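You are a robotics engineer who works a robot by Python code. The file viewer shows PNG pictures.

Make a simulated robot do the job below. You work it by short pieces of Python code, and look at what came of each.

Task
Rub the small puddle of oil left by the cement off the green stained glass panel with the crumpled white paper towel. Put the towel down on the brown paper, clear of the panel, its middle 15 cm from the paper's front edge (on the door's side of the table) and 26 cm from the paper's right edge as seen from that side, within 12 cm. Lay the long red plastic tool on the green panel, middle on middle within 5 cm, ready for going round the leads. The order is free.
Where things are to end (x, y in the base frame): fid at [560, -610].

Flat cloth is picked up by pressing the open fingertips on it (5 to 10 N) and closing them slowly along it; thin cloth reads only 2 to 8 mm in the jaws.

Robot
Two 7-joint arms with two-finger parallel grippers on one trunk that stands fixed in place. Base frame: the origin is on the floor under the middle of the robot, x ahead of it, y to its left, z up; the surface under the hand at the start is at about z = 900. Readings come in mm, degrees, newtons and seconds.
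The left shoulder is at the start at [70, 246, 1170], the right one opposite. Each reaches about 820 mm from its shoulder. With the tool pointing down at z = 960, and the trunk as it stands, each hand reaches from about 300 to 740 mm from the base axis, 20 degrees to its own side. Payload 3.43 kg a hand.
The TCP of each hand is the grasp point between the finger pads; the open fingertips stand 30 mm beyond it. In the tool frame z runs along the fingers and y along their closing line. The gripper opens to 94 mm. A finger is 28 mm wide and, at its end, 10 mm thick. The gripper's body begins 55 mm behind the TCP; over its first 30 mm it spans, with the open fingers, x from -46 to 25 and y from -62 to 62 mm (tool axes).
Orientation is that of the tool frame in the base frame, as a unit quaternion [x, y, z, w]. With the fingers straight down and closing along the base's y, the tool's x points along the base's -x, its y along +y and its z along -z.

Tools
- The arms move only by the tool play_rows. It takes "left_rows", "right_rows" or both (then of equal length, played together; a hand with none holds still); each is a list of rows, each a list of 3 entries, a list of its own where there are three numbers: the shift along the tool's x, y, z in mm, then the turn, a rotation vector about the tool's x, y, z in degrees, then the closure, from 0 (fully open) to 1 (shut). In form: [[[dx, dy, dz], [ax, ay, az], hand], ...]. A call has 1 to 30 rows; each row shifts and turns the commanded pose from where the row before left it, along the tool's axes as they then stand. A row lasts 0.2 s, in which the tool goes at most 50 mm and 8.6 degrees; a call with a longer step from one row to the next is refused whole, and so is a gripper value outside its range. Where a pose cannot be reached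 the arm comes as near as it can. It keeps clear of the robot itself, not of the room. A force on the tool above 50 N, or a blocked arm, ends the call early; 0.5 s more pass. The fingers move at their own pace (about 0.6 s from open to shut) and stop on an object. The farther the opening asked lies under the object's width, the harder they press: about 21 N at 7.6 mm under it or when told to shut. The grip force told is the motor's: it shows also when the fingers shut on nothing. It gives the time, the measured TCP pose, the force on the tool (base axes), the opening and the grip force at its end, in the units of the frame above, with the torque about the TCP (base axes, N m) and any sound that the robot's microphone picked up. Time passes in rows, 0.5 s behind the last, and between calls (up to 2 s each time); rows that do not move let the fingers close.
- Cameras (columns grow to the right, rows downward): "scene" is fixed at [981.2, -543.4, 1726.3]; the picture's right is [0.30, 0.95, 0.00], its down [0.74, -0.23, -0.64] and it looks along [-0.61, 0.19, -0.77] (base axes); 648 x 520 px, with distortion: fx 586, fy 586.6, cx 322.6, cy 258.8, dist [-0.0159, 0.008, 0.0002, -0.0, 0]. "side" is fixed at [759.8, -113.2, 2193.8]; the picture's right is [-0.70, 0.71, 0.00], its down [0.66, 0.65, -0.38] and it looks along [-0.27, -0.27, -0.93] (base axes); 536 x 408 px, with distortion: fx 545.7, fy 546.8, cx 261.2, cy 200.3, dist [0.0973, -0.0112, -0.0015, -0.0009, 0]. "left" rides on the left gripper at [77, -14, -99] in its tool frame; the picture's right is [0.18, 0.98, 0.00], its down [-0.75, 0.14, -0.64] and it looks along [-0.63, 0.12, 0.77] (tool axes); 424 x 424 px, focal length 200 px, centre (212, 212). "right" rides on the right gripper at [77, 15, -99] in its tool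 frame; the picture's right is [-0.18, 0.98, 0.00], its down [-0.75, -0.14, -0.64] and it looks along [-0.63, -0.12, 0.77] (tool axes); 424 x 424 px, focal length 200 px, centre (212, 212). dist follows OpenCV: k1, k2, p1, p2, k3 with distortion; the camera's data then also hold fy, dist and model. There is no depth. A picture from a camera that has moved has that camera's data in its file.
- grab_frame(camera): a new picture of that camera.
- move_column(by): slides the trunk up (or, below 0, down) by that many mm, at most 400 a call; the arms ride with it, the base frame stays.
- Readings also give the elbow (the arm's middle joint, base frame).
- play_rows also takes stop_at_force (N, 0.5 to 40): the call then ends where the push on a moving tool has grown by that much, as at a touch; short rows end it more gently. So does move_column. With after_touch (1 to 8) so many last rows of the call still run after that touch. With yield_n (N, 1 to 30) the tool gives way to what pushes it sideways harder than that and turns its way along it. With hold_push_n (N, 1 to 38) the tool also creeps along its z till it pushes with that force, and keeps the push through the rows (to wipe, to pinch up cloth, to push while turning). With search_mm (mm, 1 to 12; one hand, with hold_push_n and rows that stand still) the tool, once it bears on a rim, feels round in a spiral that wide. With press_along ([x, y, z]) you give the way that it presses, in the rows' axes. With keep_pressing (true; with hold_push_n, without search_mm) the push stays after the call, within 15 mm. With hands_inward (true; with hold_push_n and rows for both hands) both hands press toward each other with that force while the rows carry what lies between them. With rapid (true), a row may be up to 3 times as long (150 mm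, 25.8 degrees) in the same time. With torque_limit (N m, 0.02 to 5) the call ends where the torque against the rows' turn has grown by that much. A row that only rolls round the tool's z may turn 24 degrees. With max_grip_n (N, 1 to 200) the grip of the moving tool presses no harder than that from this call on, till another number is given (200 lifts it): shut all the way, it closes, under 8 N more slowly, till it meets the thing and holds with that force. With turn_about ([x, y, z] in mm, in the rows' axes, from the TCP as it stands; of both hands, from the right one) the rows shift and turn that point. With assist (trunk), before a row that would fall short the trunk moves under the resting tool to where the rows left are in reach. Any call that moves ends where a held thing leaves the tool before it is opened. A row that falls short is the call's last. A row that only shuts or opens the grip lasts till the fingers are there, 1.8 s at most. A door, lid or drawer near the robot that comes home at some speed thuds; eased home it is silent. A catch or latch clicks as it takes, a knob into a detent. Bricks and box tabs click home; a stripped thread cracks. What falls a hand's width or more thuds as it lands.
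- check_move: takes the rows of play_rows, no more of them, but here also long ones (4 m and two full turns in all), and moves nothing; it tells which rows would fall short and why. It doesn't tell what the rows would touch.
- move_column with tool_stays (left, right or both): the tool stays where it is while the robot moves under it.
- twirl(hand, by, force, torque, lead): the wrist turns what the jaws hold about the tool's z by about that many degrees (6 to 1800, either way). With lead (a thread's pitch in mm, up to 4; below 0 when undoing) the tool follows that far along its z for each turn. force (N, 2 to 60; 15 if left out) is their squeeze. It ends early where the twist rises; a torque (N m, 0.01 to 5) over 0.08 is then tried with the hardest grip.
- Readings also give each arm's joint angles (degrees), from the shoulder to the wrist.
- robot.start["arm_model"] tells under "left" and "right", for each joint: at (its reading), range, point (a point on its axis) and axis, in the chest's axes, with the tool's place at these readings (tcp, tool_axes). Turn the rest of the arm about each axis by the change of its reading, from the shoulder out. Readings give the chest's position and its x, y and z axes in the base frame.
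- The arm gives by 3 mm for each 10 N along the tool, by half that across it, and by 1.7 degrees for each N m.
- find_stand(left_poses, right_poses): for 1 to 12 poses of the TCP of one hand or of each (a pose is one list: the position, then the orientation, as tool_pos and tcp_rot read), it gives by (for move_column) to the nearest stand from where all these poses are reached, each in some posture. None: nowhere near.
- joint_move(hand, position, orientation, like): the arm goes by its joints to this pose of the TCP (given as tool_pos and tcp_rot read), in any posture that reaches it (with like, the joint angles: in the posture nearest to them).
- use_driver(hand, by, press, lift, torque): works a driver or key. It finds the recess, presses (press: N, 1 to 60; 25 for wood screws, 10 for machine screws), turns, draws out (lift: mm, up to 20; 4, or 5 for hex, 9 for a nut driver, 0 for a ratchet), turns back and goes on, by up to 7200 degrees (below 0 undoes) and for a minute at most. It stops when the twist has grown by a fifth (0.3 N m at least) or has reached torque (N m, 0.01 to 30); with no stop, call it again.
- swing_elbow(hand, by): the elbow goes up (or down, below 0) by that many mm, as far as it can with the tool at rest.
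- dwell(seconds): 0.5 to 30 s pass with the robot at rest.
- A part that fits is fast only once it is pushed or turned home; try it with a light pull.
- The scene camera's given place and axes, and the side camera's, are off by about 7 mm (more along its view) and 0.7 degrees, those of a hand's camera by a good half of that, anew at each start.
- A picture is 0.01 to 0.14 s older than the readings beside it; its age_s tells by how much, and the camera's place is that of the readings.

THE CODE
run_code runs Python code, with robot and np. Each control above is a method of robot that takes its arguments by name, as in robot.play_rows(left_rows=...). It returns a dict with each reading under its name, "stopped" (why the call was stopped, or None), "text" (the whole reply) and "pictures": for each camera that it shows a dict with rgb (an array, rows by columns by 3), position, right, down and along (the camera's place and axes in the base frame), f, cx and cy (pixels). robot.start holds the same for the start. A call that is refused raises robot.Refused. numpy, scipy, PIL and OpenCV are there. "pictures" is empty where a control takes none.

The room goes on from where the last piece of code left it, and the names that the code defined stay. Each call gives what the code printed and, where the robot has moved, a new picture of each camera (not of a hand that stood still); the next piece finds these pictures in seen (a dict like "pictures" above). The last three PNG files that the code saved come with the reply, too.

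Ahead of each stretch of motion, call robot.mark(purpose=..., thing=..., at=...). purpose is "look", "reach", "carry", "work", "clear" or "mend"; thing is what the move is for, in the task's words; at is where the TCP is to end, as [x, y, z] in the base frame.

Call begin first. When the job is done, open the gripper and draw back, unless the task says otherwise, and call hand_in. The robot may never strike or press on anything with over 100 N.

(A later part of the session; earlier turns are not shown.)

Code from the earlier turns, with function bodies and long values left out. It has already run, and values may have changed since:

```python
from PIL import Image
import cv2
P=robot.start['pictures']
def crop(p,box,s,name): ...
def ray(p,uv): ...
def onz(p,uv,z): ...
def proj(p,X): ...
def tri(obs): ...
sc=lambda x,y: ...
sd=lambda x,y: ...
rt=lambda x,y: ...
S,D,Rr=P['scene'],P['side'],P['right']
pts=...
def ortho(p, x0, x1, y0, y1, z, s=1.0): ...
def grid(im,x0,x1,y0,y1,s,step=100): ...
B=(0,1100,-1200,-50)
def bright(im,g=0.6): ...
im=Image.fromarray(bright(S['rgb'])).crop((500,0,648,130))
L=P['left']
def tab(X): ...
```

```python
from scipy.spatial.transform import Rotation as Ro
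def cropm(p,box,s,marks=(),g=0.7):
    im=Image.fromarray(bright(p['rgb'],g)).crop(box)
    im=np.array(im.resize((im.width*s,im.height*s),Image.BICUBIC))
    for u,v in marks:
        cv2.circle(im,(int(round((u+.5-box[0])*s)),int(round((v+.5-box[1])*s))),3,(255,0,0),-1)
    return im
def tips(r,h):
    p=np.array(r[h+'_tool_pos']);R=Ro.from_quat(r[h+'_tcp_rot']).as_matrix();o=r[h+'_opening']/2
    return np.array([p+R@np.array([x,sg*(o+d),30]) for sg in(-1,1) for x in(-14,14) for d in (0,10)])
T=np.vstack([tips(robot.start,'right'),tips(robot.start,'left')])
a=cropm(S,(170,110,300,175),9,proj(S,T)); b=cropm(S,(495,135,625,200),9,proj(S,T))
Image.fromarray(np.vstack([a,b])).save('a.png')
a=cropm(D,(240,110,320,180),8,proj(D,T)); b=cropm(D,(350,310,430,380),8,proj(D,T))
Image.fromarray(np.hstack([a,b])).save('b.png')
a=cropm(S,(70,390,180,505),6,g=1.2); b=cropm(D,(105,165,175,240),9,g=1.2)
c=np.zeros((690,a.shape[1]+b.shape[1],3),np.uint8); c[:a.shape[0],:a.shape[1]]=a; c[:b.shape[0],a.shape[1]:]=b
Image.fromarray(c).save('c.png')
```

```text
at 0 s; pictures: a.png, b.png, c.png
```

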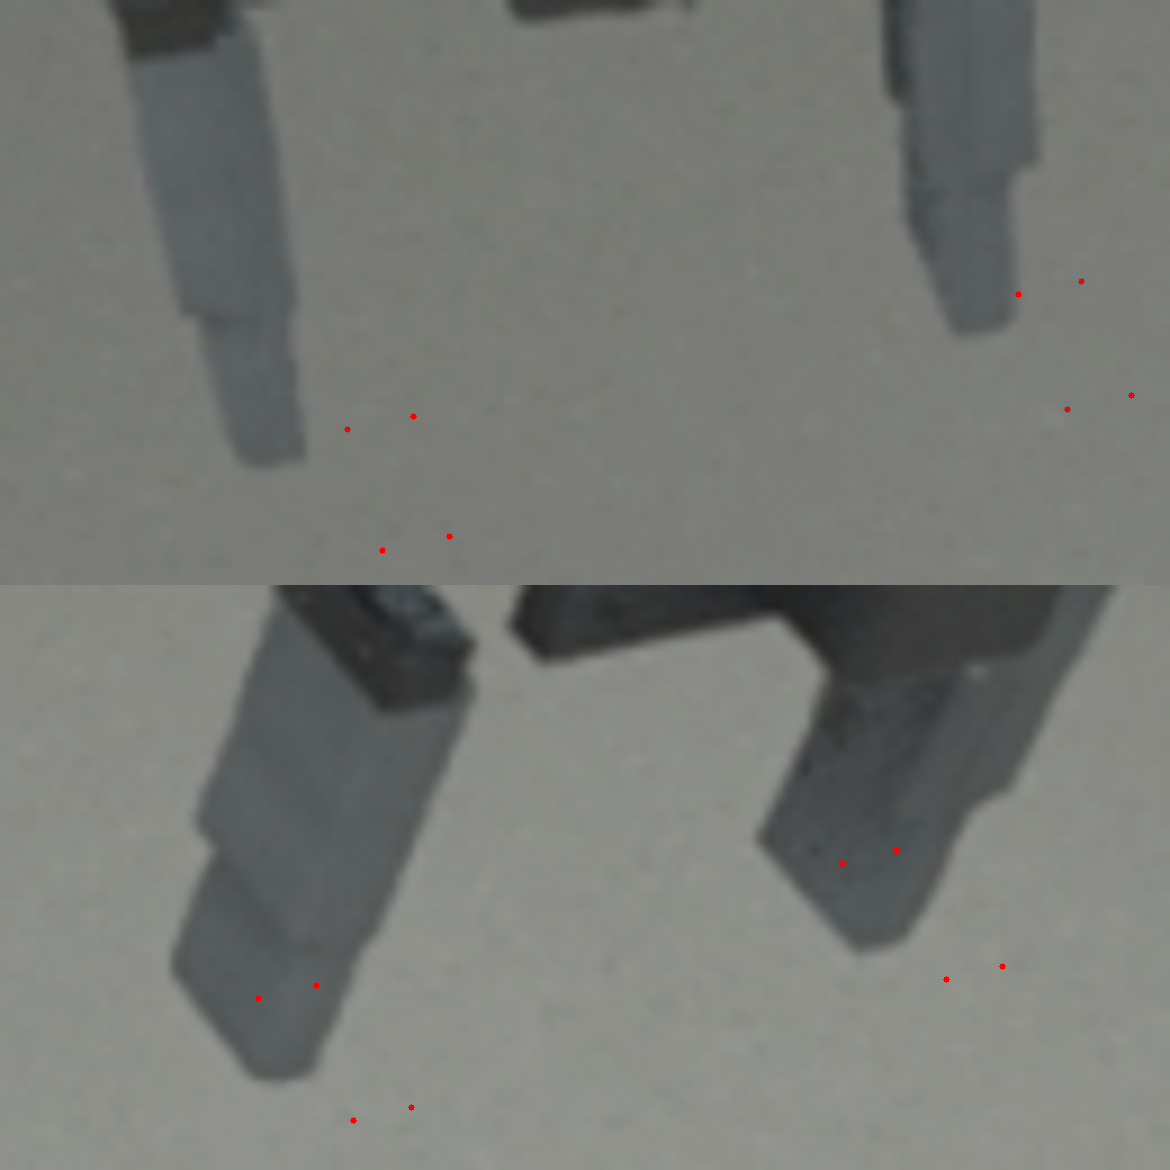

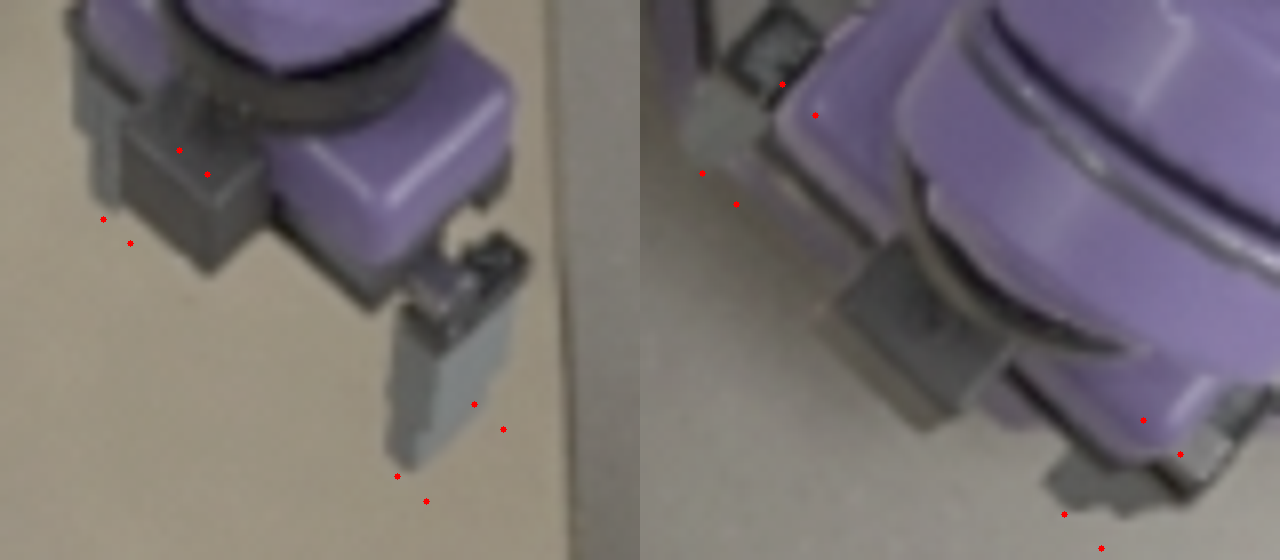

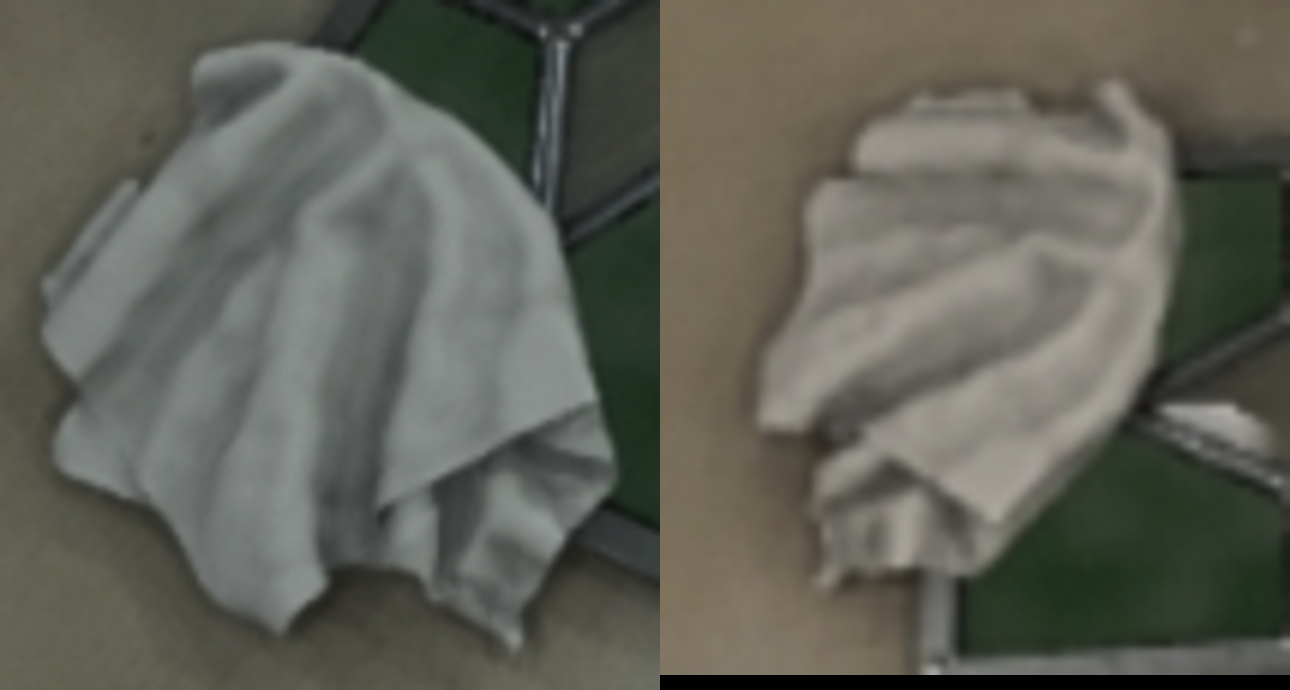

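```python
from scipy.optimize import least_squares
def corr(p,q):
    # q: shift (cam axes, mm), rot (cam axes, deg)
    M=np.stack([p['right'],p['down'],p['along']],1)
    M2=M@Ro.from_rotvec(np.radians(q[3:])).as_matrix()
    r=dict(p); r['position']=p['position']+M@q[:3]; r['right'],r['down'],r['along']=M2.T; return r
def tp(r,h,v):
    return np.array(r[h+'_tool_pos'])+Ro.from_quat(r[h+'_tcp_rot']).as_matrix()@np.array(v,float)
st=robot.start
f1=lambda x,y:(170+x/9-.5,110+y/9-.5); f2=lambda x,y:(495+x/9-.5,135+(y-585)/9-.5)
f3=lambda x,y:(240+x/8-.5,110+y/8-.5); f4=lambda x,y:(350+(x-640)/8-.5,310+y/8-.5)
known=[('scene',S,tp(st,'right',[-13,-52,30]),f1(272,465)),('scene',S,tp(st,'right',[-13,52,30]),f1(983,332)),
('scene',S,tp(st,'left',[-13,-52,30]),f2(280,1078)),('scene',S,tp(st,'left',[-13,52,30]),f2(885,946)),
('scene',S,tp(st,'left',[13,-57,30]),f2(172,968)),('scene',S,tp(st,'left',[13,47,30]),f2(757,838)),
('side',D,tp(st,'right',[-13,52,30]),f3(400,459)),('side',D,tp(st,'right',[-13,-52,30]),f3(102,204)),
('side',D,tp(st,'left',[-13,-52,30]),f4(701,155)),('side',D,tp(st,'left',[-13,52,30]),f4(1060,498))]
obs={k:[('scene',S,a),('side',D,b),('right',Rr,c)] for k,(a,b,c) in pts.items()}
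obs['fidpt'].append(('left',L,(48/3-.5,143/3-.5)))
obs['br1']=[('scene',S,(584/2-.5,751/2-.5)),('side',D,sd(562,535)),('right',Rr,rt(739,793))]
obs['br2']=[('scene',S,(653/2-.5,734/2-.5)),('side',D,sd(636,603)),('right',Rr,rt(871,773))]
obs['br3']=[('scene',S,(703/2-.5,868/2-.5)),('side',D,sd(470,773)),('right',Rr,rt(887,963))]
obs['br4']=[('scene',S,(629/2-.5,890/2-.5)),('side',D,sd(393,697)),('right',Rr,rt(774,981))]
names=['scene','side','right','left']
def BA():
    keys=list(obs)
    X0=np.array([tri([(p,uv) for _,p,uv in obs[k]])[0] for k in keys])
    sig={'scene':[5,5,10,.5,.5,.5],'side':[5,5,10,.5,.5,.5],'right':[2.5,2.5,4,.3,.3,.3],'left':[2.5,2.5,4,.3,.3,.3]}
    def res(z):
        Q={n:z[6*i:6*i+6] for i,n in enumerate(names)}; X=z[24:].reshape(-1,3); r=[]
        for n in names: r+=list(Q[n]/np.array(sig[n]))
        for n,p,W,uv in known: r+=list((proj(corr(p,Q[n]),W)[0]-uv)/1.0)
        for k,W in zip(keys,X):
            for n,p,uv in obs[k]: r+=list((proj(corr(p,Q[n]),W)[0]-uv)/0.5)
        return np.array(r)
    s=least_squares(res,np.r_[np.zeros(24),X0.ravel()],loss='soft_l1')
    Q={n:s.x[6*i:6*i+6] for i,n in enumerate(names)}
    print('rms',np.sqrt(np.mean(s.fun[24:]**2)),'max',np.abs(s.fun[24:]).max())
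    return Q,dict(zip(keys,s.x[24:].reshape(-1,3)))
Q,XW=BA()
for n in Q: print(n,np.round(Q[n],2).tolist())
for k in XW: print(k,XW[k])
Sc,Dc,Rc=corr(S,Q['scene']),corr(D,Q['side']),corr(Rr,Q['right'])
g1=lambda x,y:(70+x/6-.5,390+y/6-.5); g2=lambda x,y:(105+(x-660)/9-.5,165+y/9-.5)
for k,(a,b) in dict(corner=((380,505),(868,432)),tipE=((516,648),(826,585)),tipS=((283,632),(762,425)),knee=((305,218),(1035,245)),peak=((400,145),(1120,258)),ear=((198,65),(1108,85)),fold=((597,403),(995,520)),k2=((300,70),(1150,160)),w=((45,335),(858,160))).items():
    print(k,tri([(Sc,g1(*a)),(Dc,g2(*b))]))
```

```text
rms 0.500074559636337 max 2.441237116100865
scene [7.34, 4.56, 14.63, -0.12, 0.81, -0.59]
side [1.4, 1.36, -5.96, -0.24, 0.12, 0.02]
right [0.04, 2.2, 2.45, -0.24, -0.07, 0.35]
left [1.04, -0.0, 3.0, -0.06, 0.15, 0.06]
cornerA [ 435.3 -599.4  918.1]
cornerB [ 532.  -490.6  920.8]
cornerC [ 678.2 -619.9  920.3]
midAB [ 489.6 -547.7  920.3]
dia_near [ 520.  -574.9  920.8]
dia_l [ 576.3 -587.6  921.5]
dia_r [ 540.4 -627.5  921.6]
midBC [ 604.8 -556.   922.4]
fidtip [ 351.6 -452.4  918.3]
fidpt [ 488.9 -336.4  919.7]
fidheel [ 436.3 -323.5  917.9]
br1 [ 584.  -443.5  959.4]
br2 [ 584.6 -392.5  959. ]
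br3 [ 690.8 -391.   959.3]
br4 [ 691.3 -442.4  960.1]
corner (array([ 648.3, -679.7,  931.6]), [0.1, 0.1])
tipE (array([ 684.7, -656.7,  924.1]), [0.6, 0.6])
tipS (array([ 666.9, -704.4,  925. ]), [0.6, 0.6])
knee (array([ 580.4, -687.1,  938.7]), [0.8, 0.8])
peak (array([ 567.7, -665.6,  939.4]), [1.0, 1.0])
ear (array([ 534.8, -708. ,  940.3]), [0.0, 0.0])
fold (array([ 642.7, -630.6,  941.4]), [1.4, 1.4])
k2 (array([ 540.5, -685.7,  934.8]), [0.7, 0.7])
w (array([ 597.2, -740.7,  945.8]), [3.8, 3.8])
at 0 s; pictures: none, as the robot has not moved
```

```python
from scipy.spatial.transform import Slerp
R0=np.diag([-1.,1,-1])
def ori(yaw,tilt=0,roll=0):
    return Ro.from_euler('z',yaw,degrees=True)*Ro.from_euler('y',-tilt,degrees=True)*Ro.from_euler('x',roll,degrees=True)*Ro.from_matrix(R0)
def pose(r): return np.array(r['right_tool_pos'],float),Ro.from_quat(r['right_tcp_rot'])
def rows_from(p0,r0,seq):
    rows=[]
    for p,r,c in seq:
        rows.append([r0.inv().apply(p-p0).tolist(),np.degrees((r0.inv()*r).as_rotvec()).tolist(),float(c)]); p0,r0=p,r
    return rows
def ease(t): return t*t*(3-2*t)
def bez(P_,t):
    P_=[np.array(x,float) for x in P_]
    while len(P_)>1: P_=[a*(1-t)+b*t for a,b in zip(P_[:-1],P_[1:])]
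    return P_[0]
def curve(ctrl,r0,r1,c0,c1,n,rot_span=(0,1),e=0.7):
    sl=Slerp([0,1],Ro.concatenate([r0,r1])); seq=[]
    for i in range(1,n+1):
        t=i/n; s=e*ease(t)+(1-e)*t
        k=np.clip((s-rot_span[0])/(rot_span[1]-rot_span[0]),0,1)
        seq.append((bez(ctrl,s),sl(k),c0+(c1-c0)*s))
    return seq
def maxstep(rows): return max(np.linalg.norm(r[0]) for r in rows),max(np.linalg.norm(r[1]) for r in rows)
PC=(XW['cornerA']+XW['cornerC'])/2
ea=XW['cornerC']-XW['cornerB']; ea[2]=0; ea/=np.linalg.norm(ea); eb=np.cross([0,0,1],ea)
YAW=np.degrees(np.arctan2(ea[1],ea[0])); print(PC,YAW)
def pw(a,b,z): return np.array([PC[0],PC[1],0])+a*ea+b*eb+np.array([0,0,z])
def wp(X): d=np.array(X)-PC; return np.array([d@ea,d@eb,X[2]])
def portho(p,a0,a1,b0,b1,z,s,g=0.8,step=50):
    A,Bb=np.meshgrid(np.arange(a1,a0,-1/s),np.arange(b1,b0,-1/s),indexing='ij')
    W=np.array([PC[0],PC[1],z])+A.reshape(-1,1)*ea+Bb.reshape(-1,1)*eb
    uv=proj(p,W).reshape(A.shape+(2,)).astype(np.float32)
    im=bright(cv2.remap(p['rgb'],uv[...,0],uv[...,1],cv2.INTER_CUBIC),g)
    if step:
        for a in range(int(np.ceil(a0/step))*step,int(a1),step):
            r=int((a1-a)*s); cv2.putText(im,str(a),(2,r-2),0,0.4,(255,255,0),1)
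            for b in range(int(np.ceil(b0/step))*step,int(b1),step):
                c=int((b1-b)*s); cv2.drawMarker(im,(c,r),(255,255,0),cv2.MARKER_CROSS,7,1)
        for b in range(int(np.ceil(b0/step))*step,int(b1),step):
            cv2.putText(im,str(b),(int((b1-b)*s)+2,12),0,0.4,(0,255,255),1)
    return im
Image.fromarray(np.hstack([portho(p,-120,180,-110,100,z,2.4) for p,z in((Sc,930),(Dc,930))])).save('a.png')
Image.fromarray(np.hstack([portho(p,-110,10,-15,90,918,4,step=20) for p in(Sc,Dc,Rc)])).save('b.png')
Image.fromarray(portho(Dc,-400,380,-400,400,912,1.2,step=100)).save('c.png')
p0,r0=pose(st)
for tilt in (15,20,25):
    g=pw(80,-25,953)
    print(tilt,g,robot.check_move(right_rows=rows_from(p0,r0,[(g+[0,0,60]-ea*30,ori(YAW,tilt),0),(g,ori(YAW,tilt),0)]))['text'])
```

```text
[ 556.8 -609.6  919.2] -41.48443645507298
15 [ 600.1 -681.4  953. ] right hand would fall short: row 2 (row 2: the arm is stretched; short by 17.0 mm and 0.0 degrees; no clear posture reaches the last pose from here; it does with the tool turned by [-20.0, -22.0, 0.0] degrees about the base axes; with assist the robot looks for a place from which the rows are in reach)
20 [ 600.1 -681.4  953. ] every row is in reach
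25 [ 600.1 -681.4  953. ] every row is in reach
at 0 s; pictures: scene, side, a.png, b.png, c.png
```

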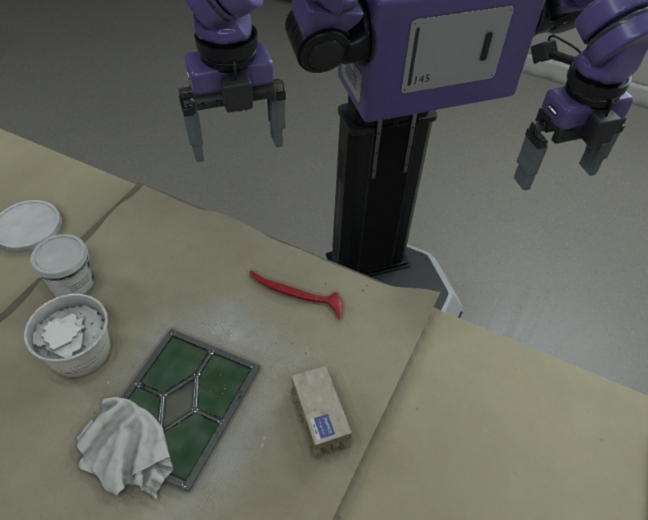

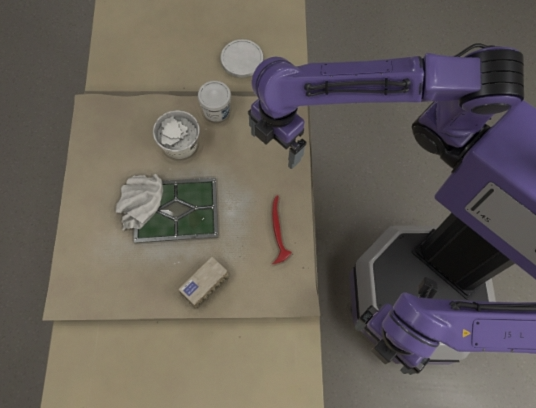

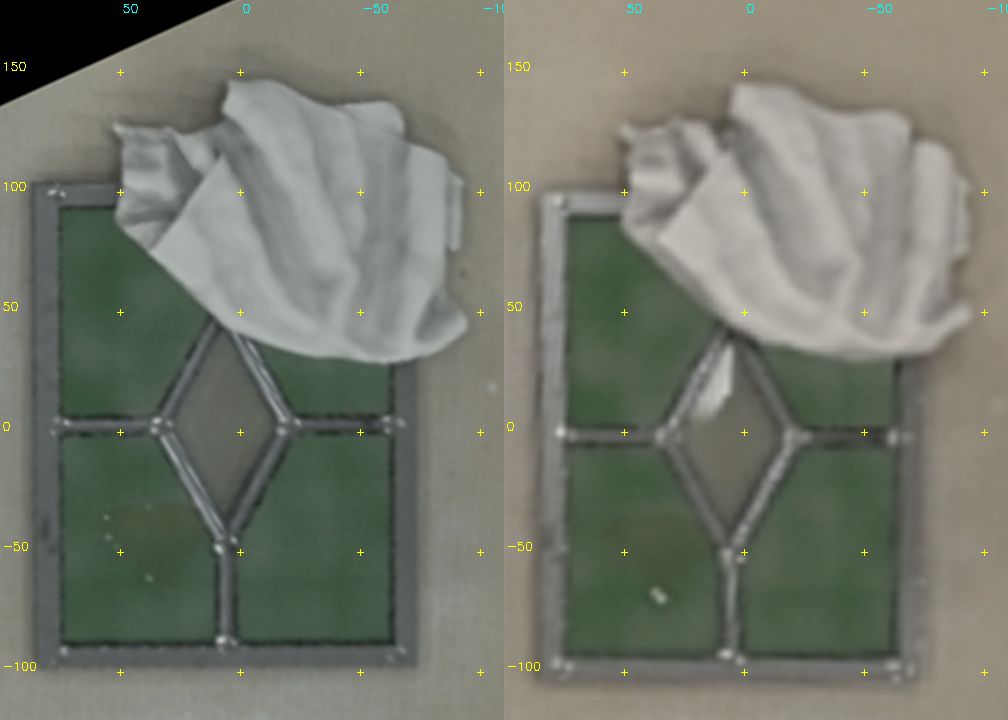

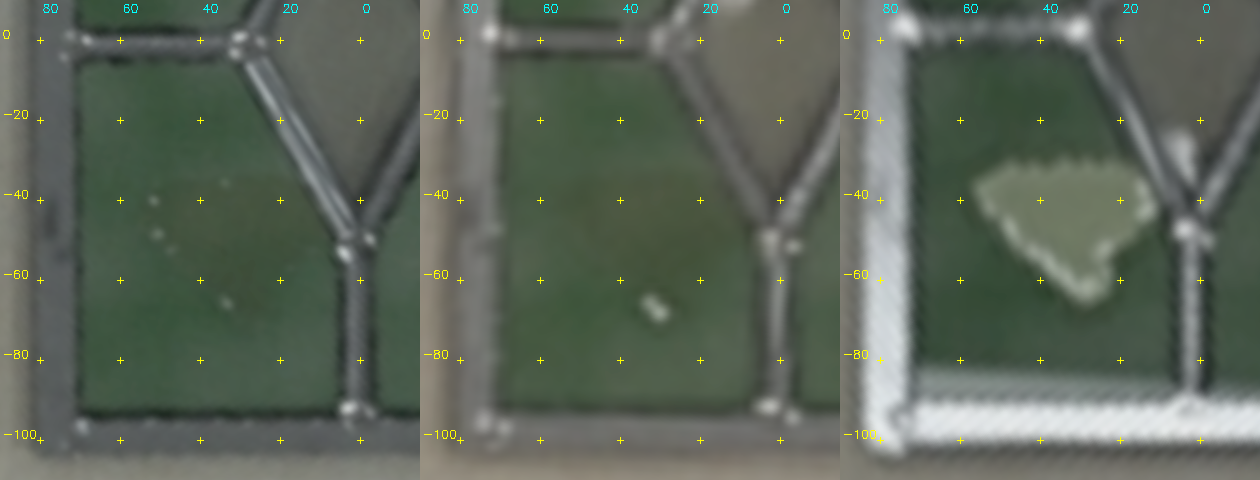

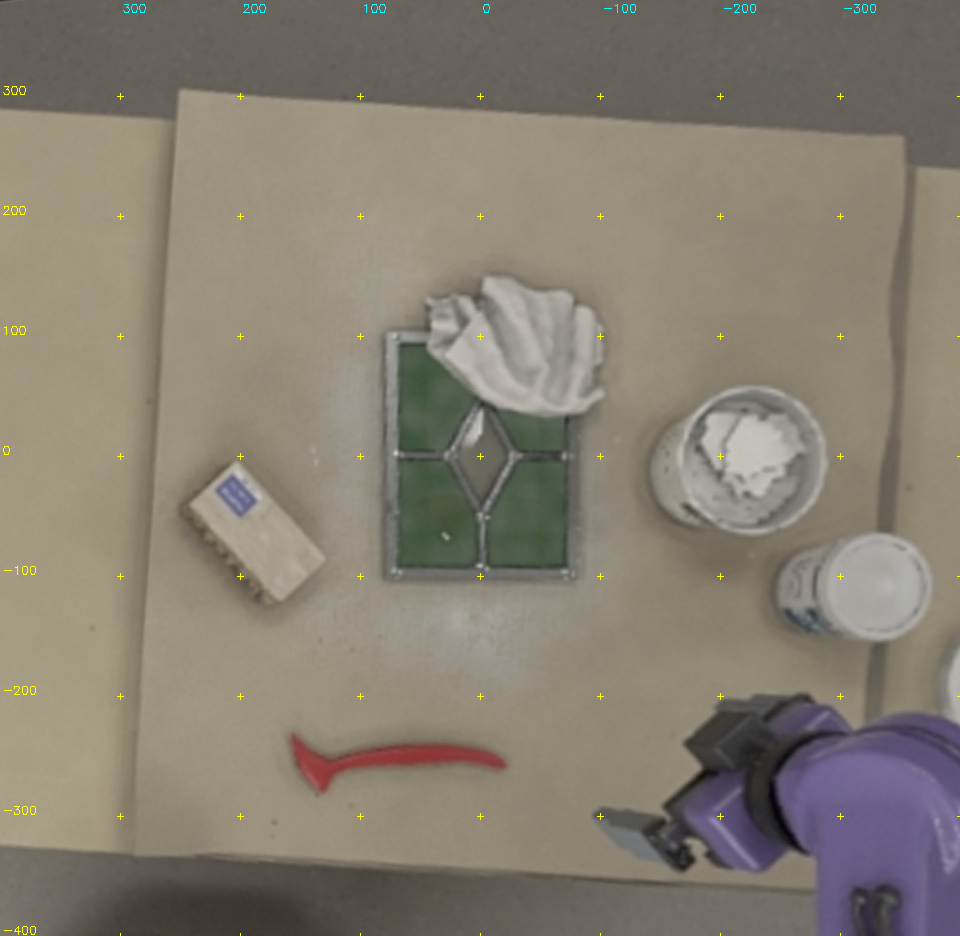

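```python
def brief(r):
    print('stopped:',r['stopped'])
    for k in('t','right_tool_pos','right_tcp_rot','right_ft_force','right_wrist_torque','right_opening','right_finger_force','right_joint angles','right_elbow','chest position'):
        print(' ',k,np.round(np.array(r.get(k),float),3).tolist())
    print('  panel coords',wp(r['right_tool_pos']))
    for l in r['text'].split('\n'):
        if not l.startswith(('left_','right_','chest','trunk','t:')): print('  >',l)
TILT=22
pre=pw(68,-22,1015)
seq=curve([p0,pw(10,-22,1150),pre],r0,ori(YAW,TILT),0,0.22,13,rot_span=(0,0.95))
rows=rows_from(p0,r0,seq); print(maxstep(rows))
ck=robot.check_move(right_rows=rows)['text']; print(ck)
if 'every row' in ck:
    robot.mark(purpose='reach',thing='crumpled white paper towel',at=pw(80,-22,955).tolist())
    r=robot.play_rows(right_rows=rows); brief(r); print(pre)
```

```text
(np.float64(42.2927538518209), np.float64(5.1111329541342725))
every row is in reach
stopped: None
  t 3.4
  right_tool_pos [591.0, -672.3, 1015.4]
  right_tcp_rot [0.347, 0.918, -0.068, 0.178]
  right_ft_force [-0.2, 0.1, 0.3]
  right_wrist_torque [-0.02, -0.03, -0.02]
  right_opening 73.0
  right_finger_force 0.0
  right_joint angles [112.6, 23.1, -47.5, 43.4, 58.0, -63.3, 6.0]
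  right_elbow [315.5, -377.5, 1252.6]
  chest position [1.0, 0.1, 1169.9]
  panel coords [  67.2  -24.3 1015.4]
  > right joints allow a turn about the tool's z of: [170.0, -190.0]
[ 593.1 -671.2 1015. ]
at 3 s; pictures: scene, right, side
```

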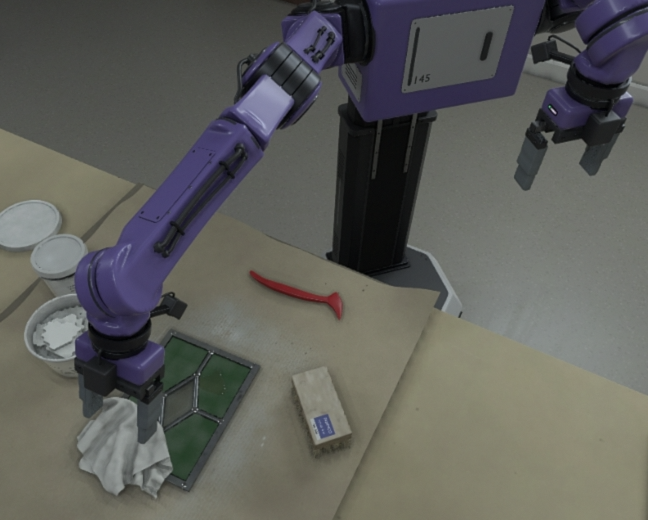

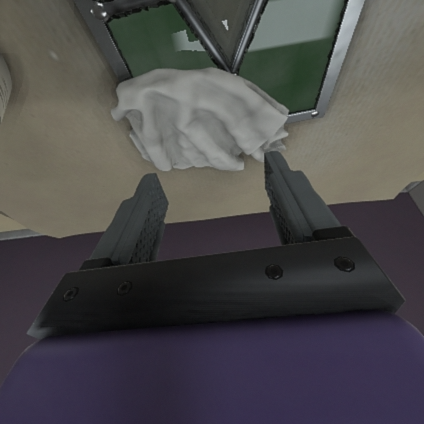

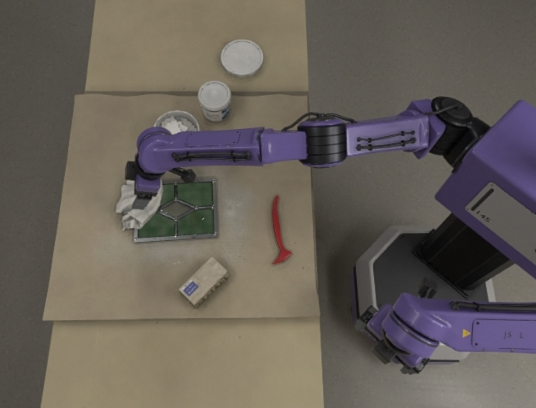

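```python
V1=dict(seen); R1=V1['right']; r1=r
Image.fromarray(cropm(R1,(60,0,380,220),4)).save('a.png')
a=cropm(V1['scene'],(65,370,185,505),7,proj(corr(V1['scene'],Q['scene']),tips(r,'right')))
Image.fromarray(a).save('b.png')
Image.fromarray(np.hstack([portho(corr(R1,Q['right']),0,180,-110,100,z,2.8) for z in(920,935)])).save('c.png')
```

```text
at 3 s; pictures: a.png, b.png, c.png
```

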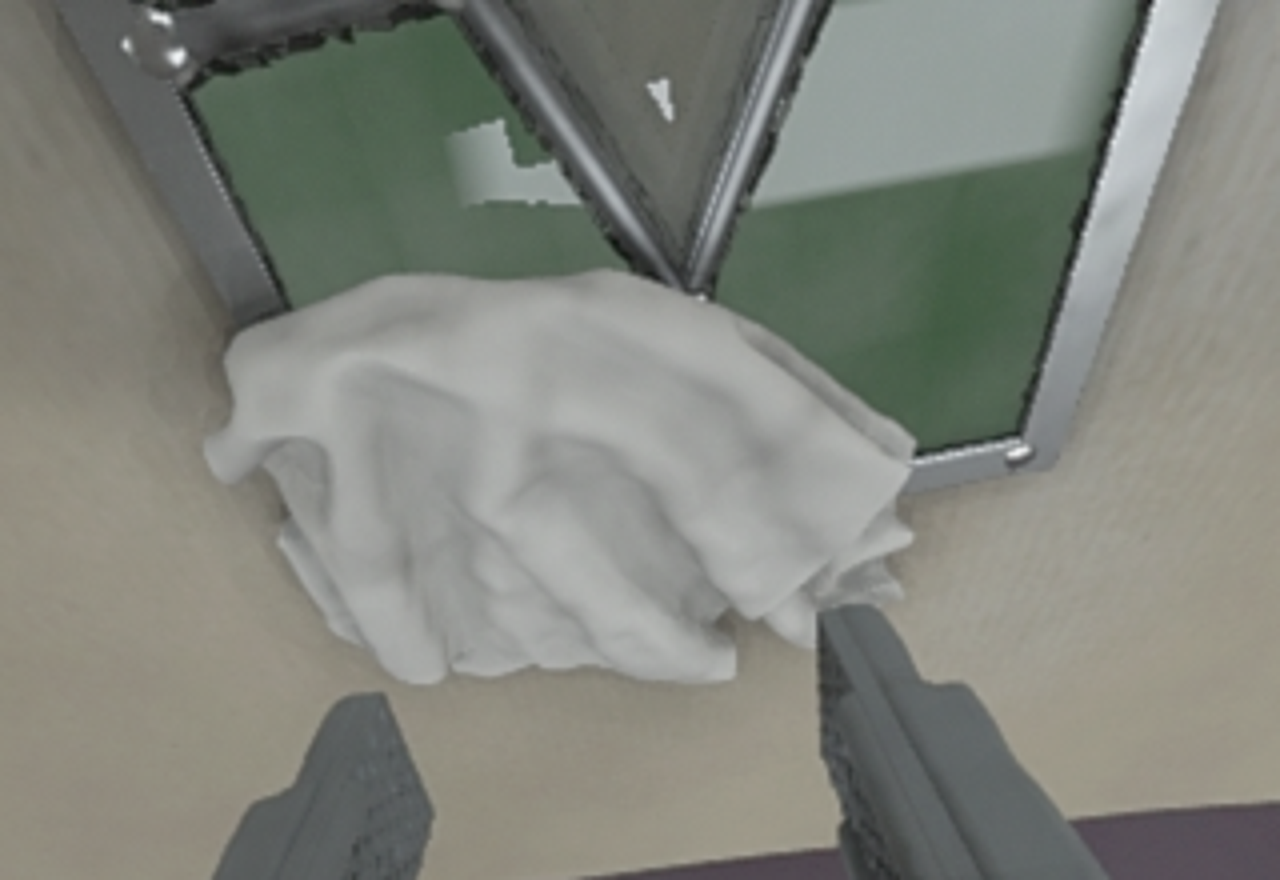

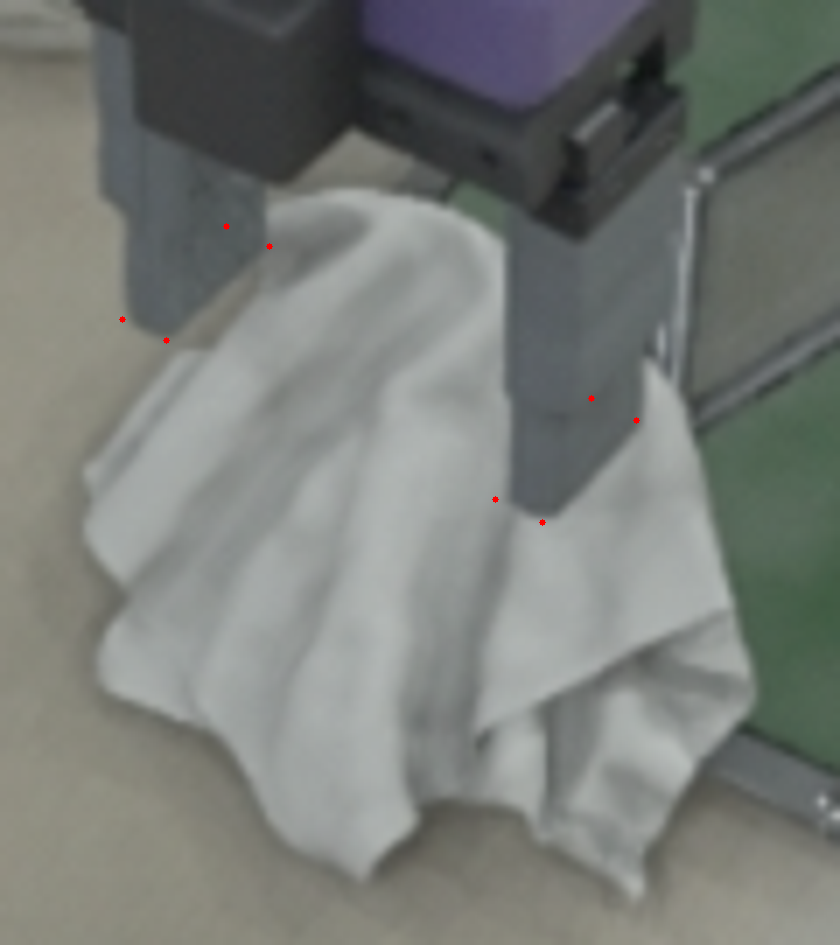

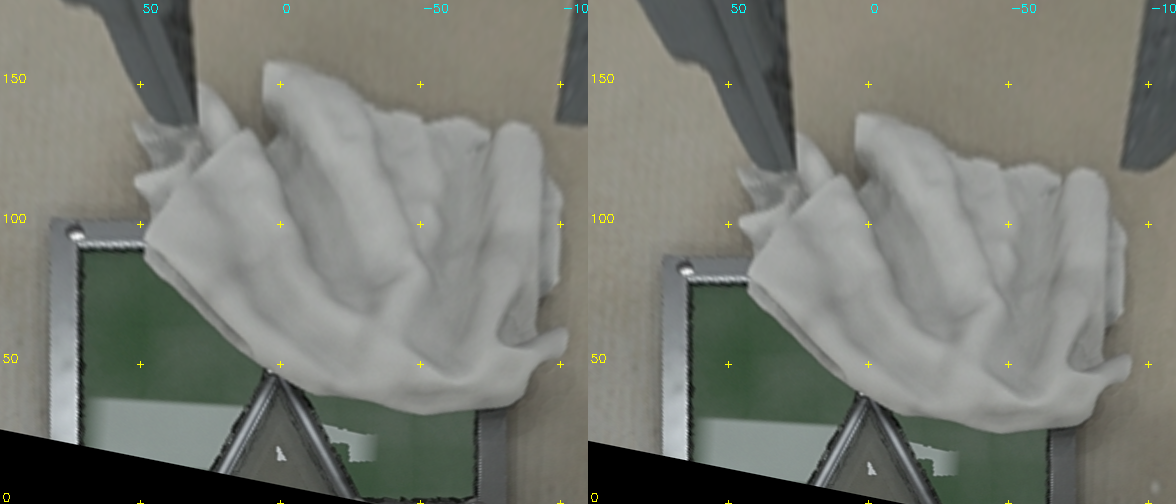

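```python
RG=ori(YAW,TILT)
p0,r0=pose(r)
g0=pw(82,-24,976)
seq=curve([p0,pw(81,-24,1000),g0],r0,RG,0.22,0.27,4)
robot.mark(purpose='reach',thing='crumpled white paper towel',at=pw(82,-24,955).tolist())
r=robot.play_rows(right_rows=rows_from(p0,r0,seq)); brief(r)
dn=RG.inv().apply([0,0,-1.])
r=robot.play_rows(right_rows=[[(dn*3).tolist(),[0,0,0],0.27]]*9,stop_at_force=4); brief(r)
```

```text
stopped: None
  t 5.2
  right_tool_pos [602.3, -683.1, 974.7]
  right_tcp_rot [0.348, 0.918, -0.068, 0.178]
  right_ft_force [-0.4, -0.7, 0.7]
  right_wrist_torque [0.01, 0.01, 0.02]
  right_opening 69.1
  right_finger_force 0.1
  right_joint angles [103.4, 28.1, -44.1, 31.5, 58.3, -64.3, 9.8]
  right_elbow [313.0, -399.6, 1206.5]
  chest position [1.0, -0.3, 1169.9]
  panel coords [ 82.8 -24.9 974.7]
  > right joints allow a turn about the tool's z of: [160.0, -190.0]
stopped: stopped in row 9 (right hand): the force on the tool changed by as much as was asked; the commanded pose now lies on the row's line, as far along as the tool got
  t 7.7
  right_tool_pos [604.1, -680.1, 953.5]
  right_tcp_rot [0.349, 0.918, -0.069, 0.176]
  right_ft_force [0.5, 0.4, 1.5]
  right_wrist_torque [-0.08, 0.04, -0.02]
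  right_opening 69.1
  right_finger_force 0.1
  right_joint angles [100.1, 28.8, -42.6, 29.7, 58.2, -62.7, 9.8]
  right_elbow [315.6, -403.5, 1188.5]
  chest position [0.8, 0.2, 1169.8]
  panel coords [ 82.1 -21.4 953.5]
  > right joints allow a turn about the tool's z of: [160.0, -190.0]
  > stopped in row 9 (right hand): the force on the tool changed by as much as was asked; the commanded pose now lies on the row's line, as far along as the tool got
at 8 s; pictures: scene, right, side
```

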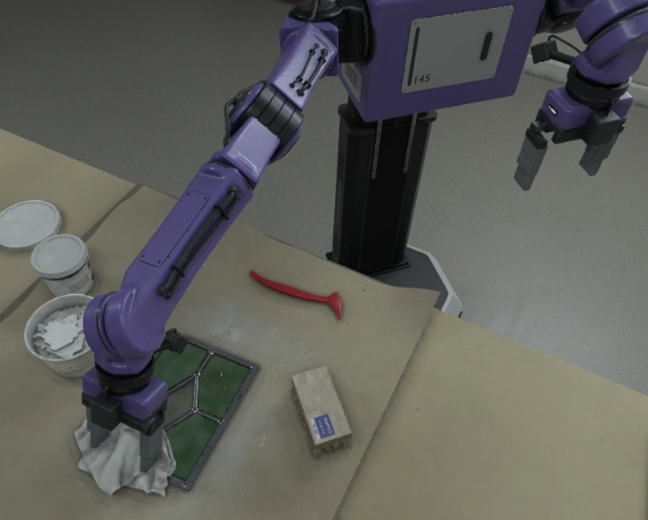

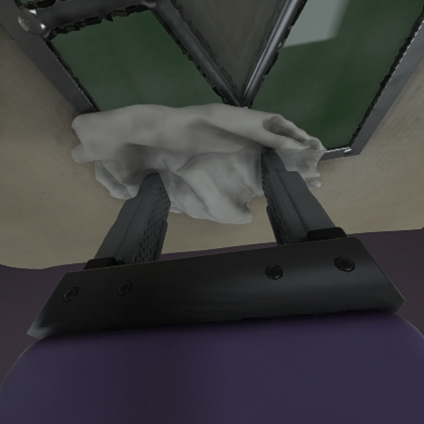

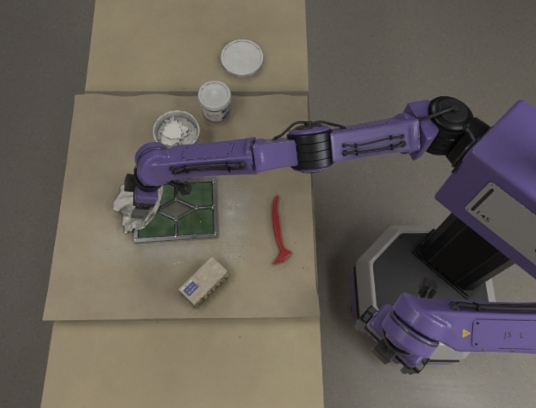

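```python
cl=[0.27,0.27]+list(np.linspace(0.34,1,10))+[1,1]
r=robot.play_rows(right_rows=[[[0,0,0],[0,0,0],float(c)] for c in cl],hold_push_n=5,press_along=dn.tolist()); brief(r)
```

```text
stopped: None
  t 12.6
  right_tool_pos [603.9, -679.9, 952.7]
  right_tcp_rot [0.346, 0.918, -0.068, 0.181]
  right_ft_force [-0.5, 1.3, 4.9]
  right_wrist_torque [0.05, -0.03, 0.01]
  right_opening 6.0
  right_finger_force 21.3
  right_joint angles [100.7, 28.4, -42.5, 31.1, 57.9, -61.4, 8.8]
  right_elbow [316.3, -402.9, 1194.9]
  chest position [-1.1, 0.9, 1171.5]
  panel coords [ 81.9 -21.4 952.7]
  > right joints allow a turn about the tool's z of: [160.0, -190.0]
at 13 s; pictures: scene, right, side
```

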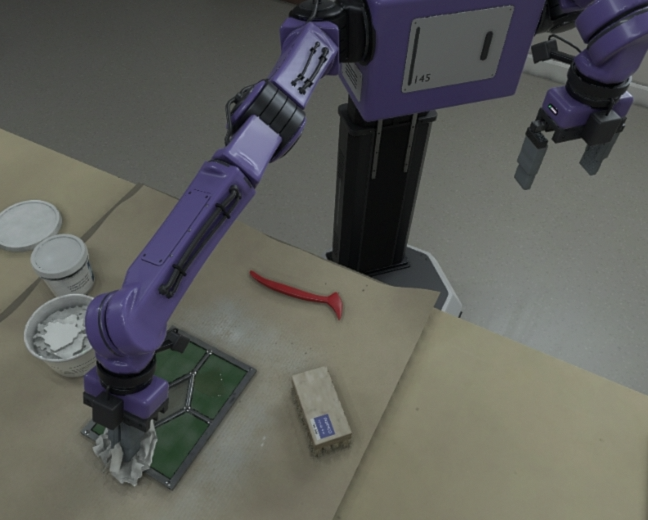

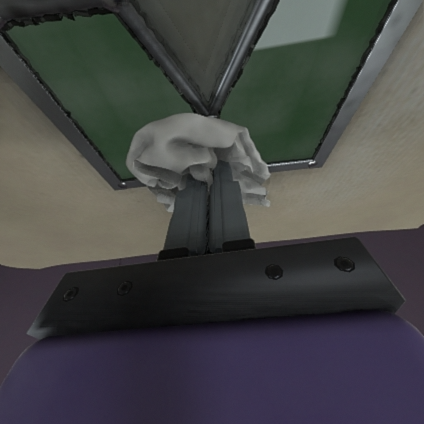

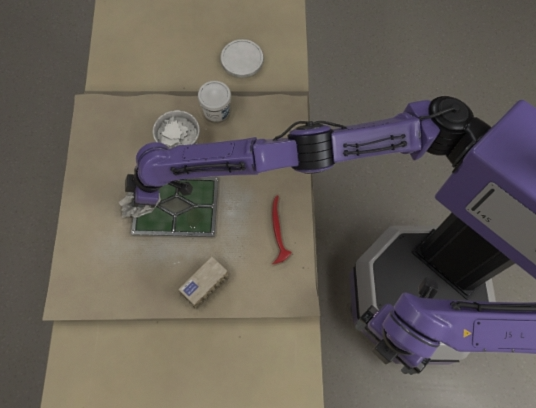

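```python
V2=dict(seen)
def C(v,n): return corr(v[n],Q[n])
Image.fromarray(np.hstack([portho(C(V2,n),-120,160,-110,100,920,2.8) for n in('scene','side')])).save('a.png')
Image.fromarray(cropm(V2['scene'],(70,310,280,510),5)).save('b.png')
Image.fromarray(cropm(V2['right'],(80,70,340,260),4)).save('c.png')
```

```text
at 13 s; pictures: a.png, b.png, c.png
```

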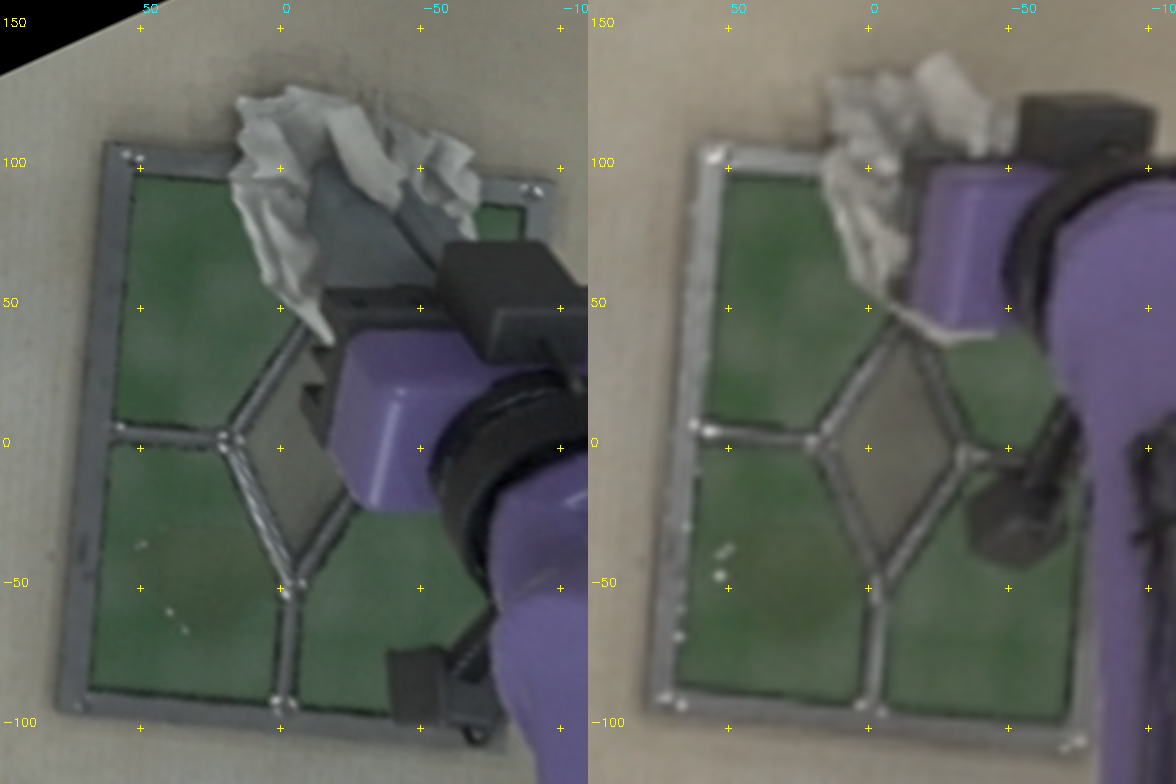

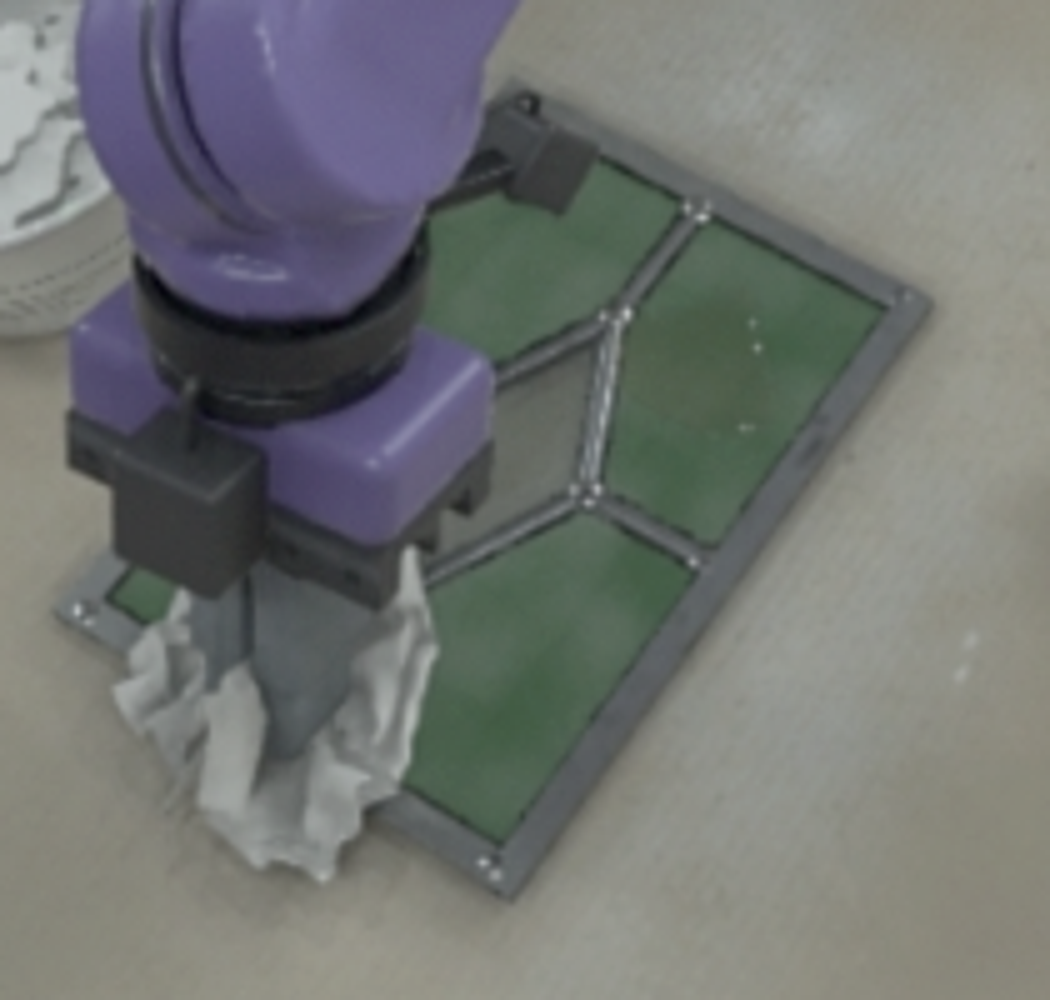

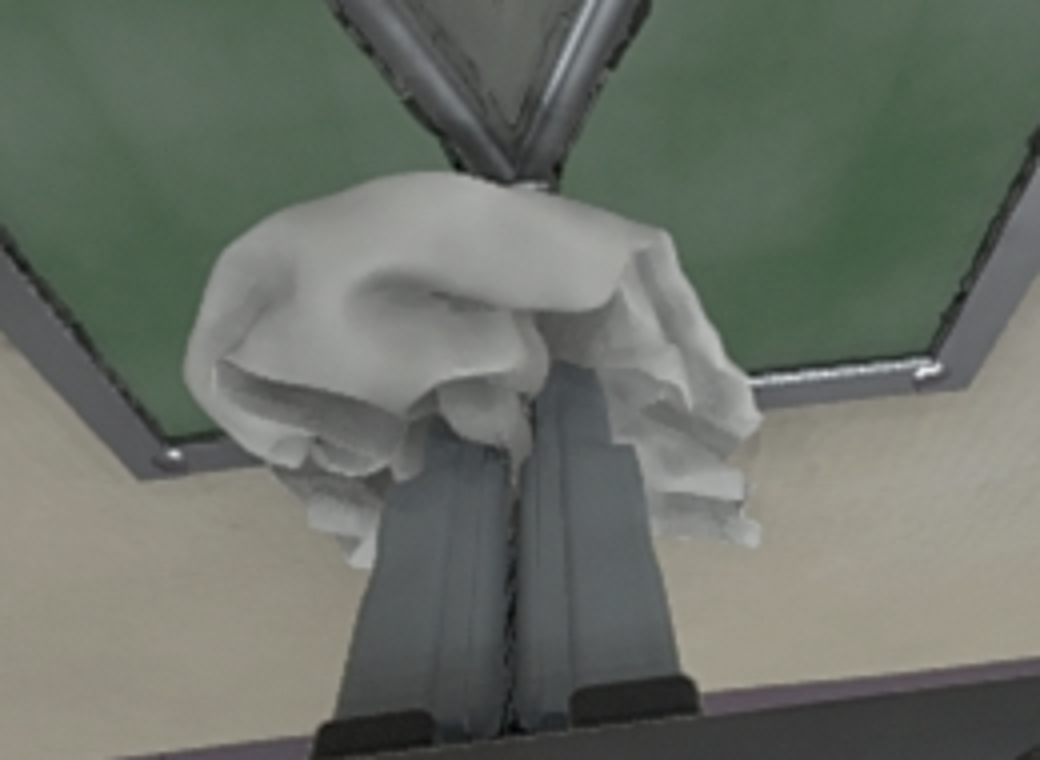

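```python
p0,r0=pose(r)
YW=YAW-5
RW=ori(YW,0)
tgt=pw(-45,30,992)
seq=curve([p0,p0+[0,0,65],pw(-35,26,1025),tgt],r0,RW,1,1,9,rot_span=(0.1,1))
rows=rows_from(p0,r0,seq); print(maxstep(rows))
ck=robot.check_move(right_rows=rows)['text']; print(ck)
if 'every row' in ck:
    robot.mark(purpose='carry',thing='crumpled white paper towel',at=pw(-45,30,952).tolist())
    r=robot.play_rows(right_rows=rows); brief(r)
```

```text
(np.float64(29.754568754888595), np.float64(3.8020342276316805))
every row is in reach
stopped: None
  t 17.1
  right_tool_pos [540.2, -557.6, 992.4]
  right_tcp_rot [0.398, 0.917, 0.001, -0.001]
  right_ft_force [0.1, 0.2, -0.7]
  right_wrist_torque [0.02, 0.0, -0.03]
  right_opening 6.0
  right_finger_force 20.8
  right_joint angles [120.1, 12.7, -43.4, 62.1, 56.6, -79.3, 20.4]
  right_elbow [322.6, -330.8, 1296.4]
  chest position [0.7, -0.0, 1171.4]
  panel coords [-46.9  28.  992.4]
  > right joints allow a turn about the tool's z of: [150.0, -230.0]
at 17 s; pictures: scene, right, side
```

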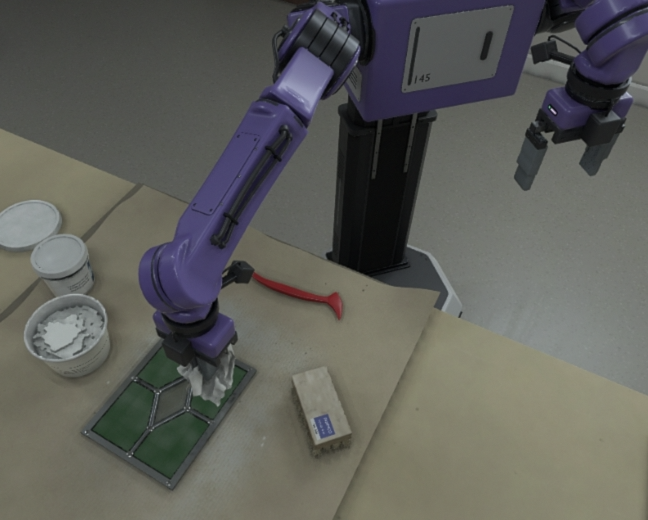

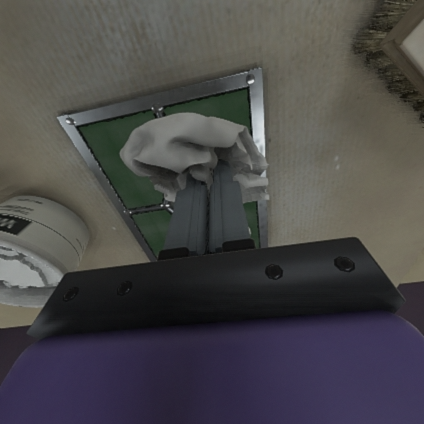

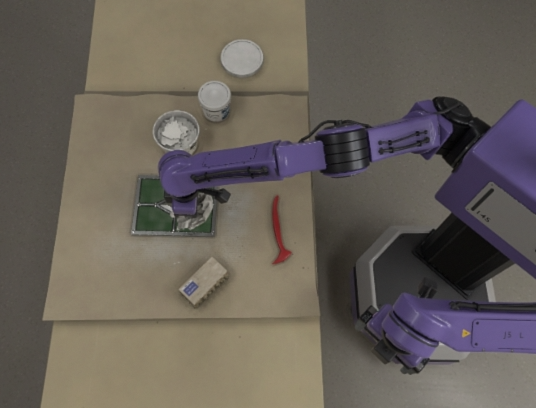

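```python
V3=dict(seen)
Image.fromarray(np.hstack([portho(C(V3,n),-120,130,-110,100,920,2.8) for n in('scene','side')])).save('a.png')
Image.fromarray(cropm(V3['scene'],(150,320,270,430),8)).save('b.png')
Image.fromarray(portho(C(V3,'right'),-120,60,-110,100,920,4)).save('c.png')
```

```text
at 17 s; pictures: a.png, b.png, c.png
```

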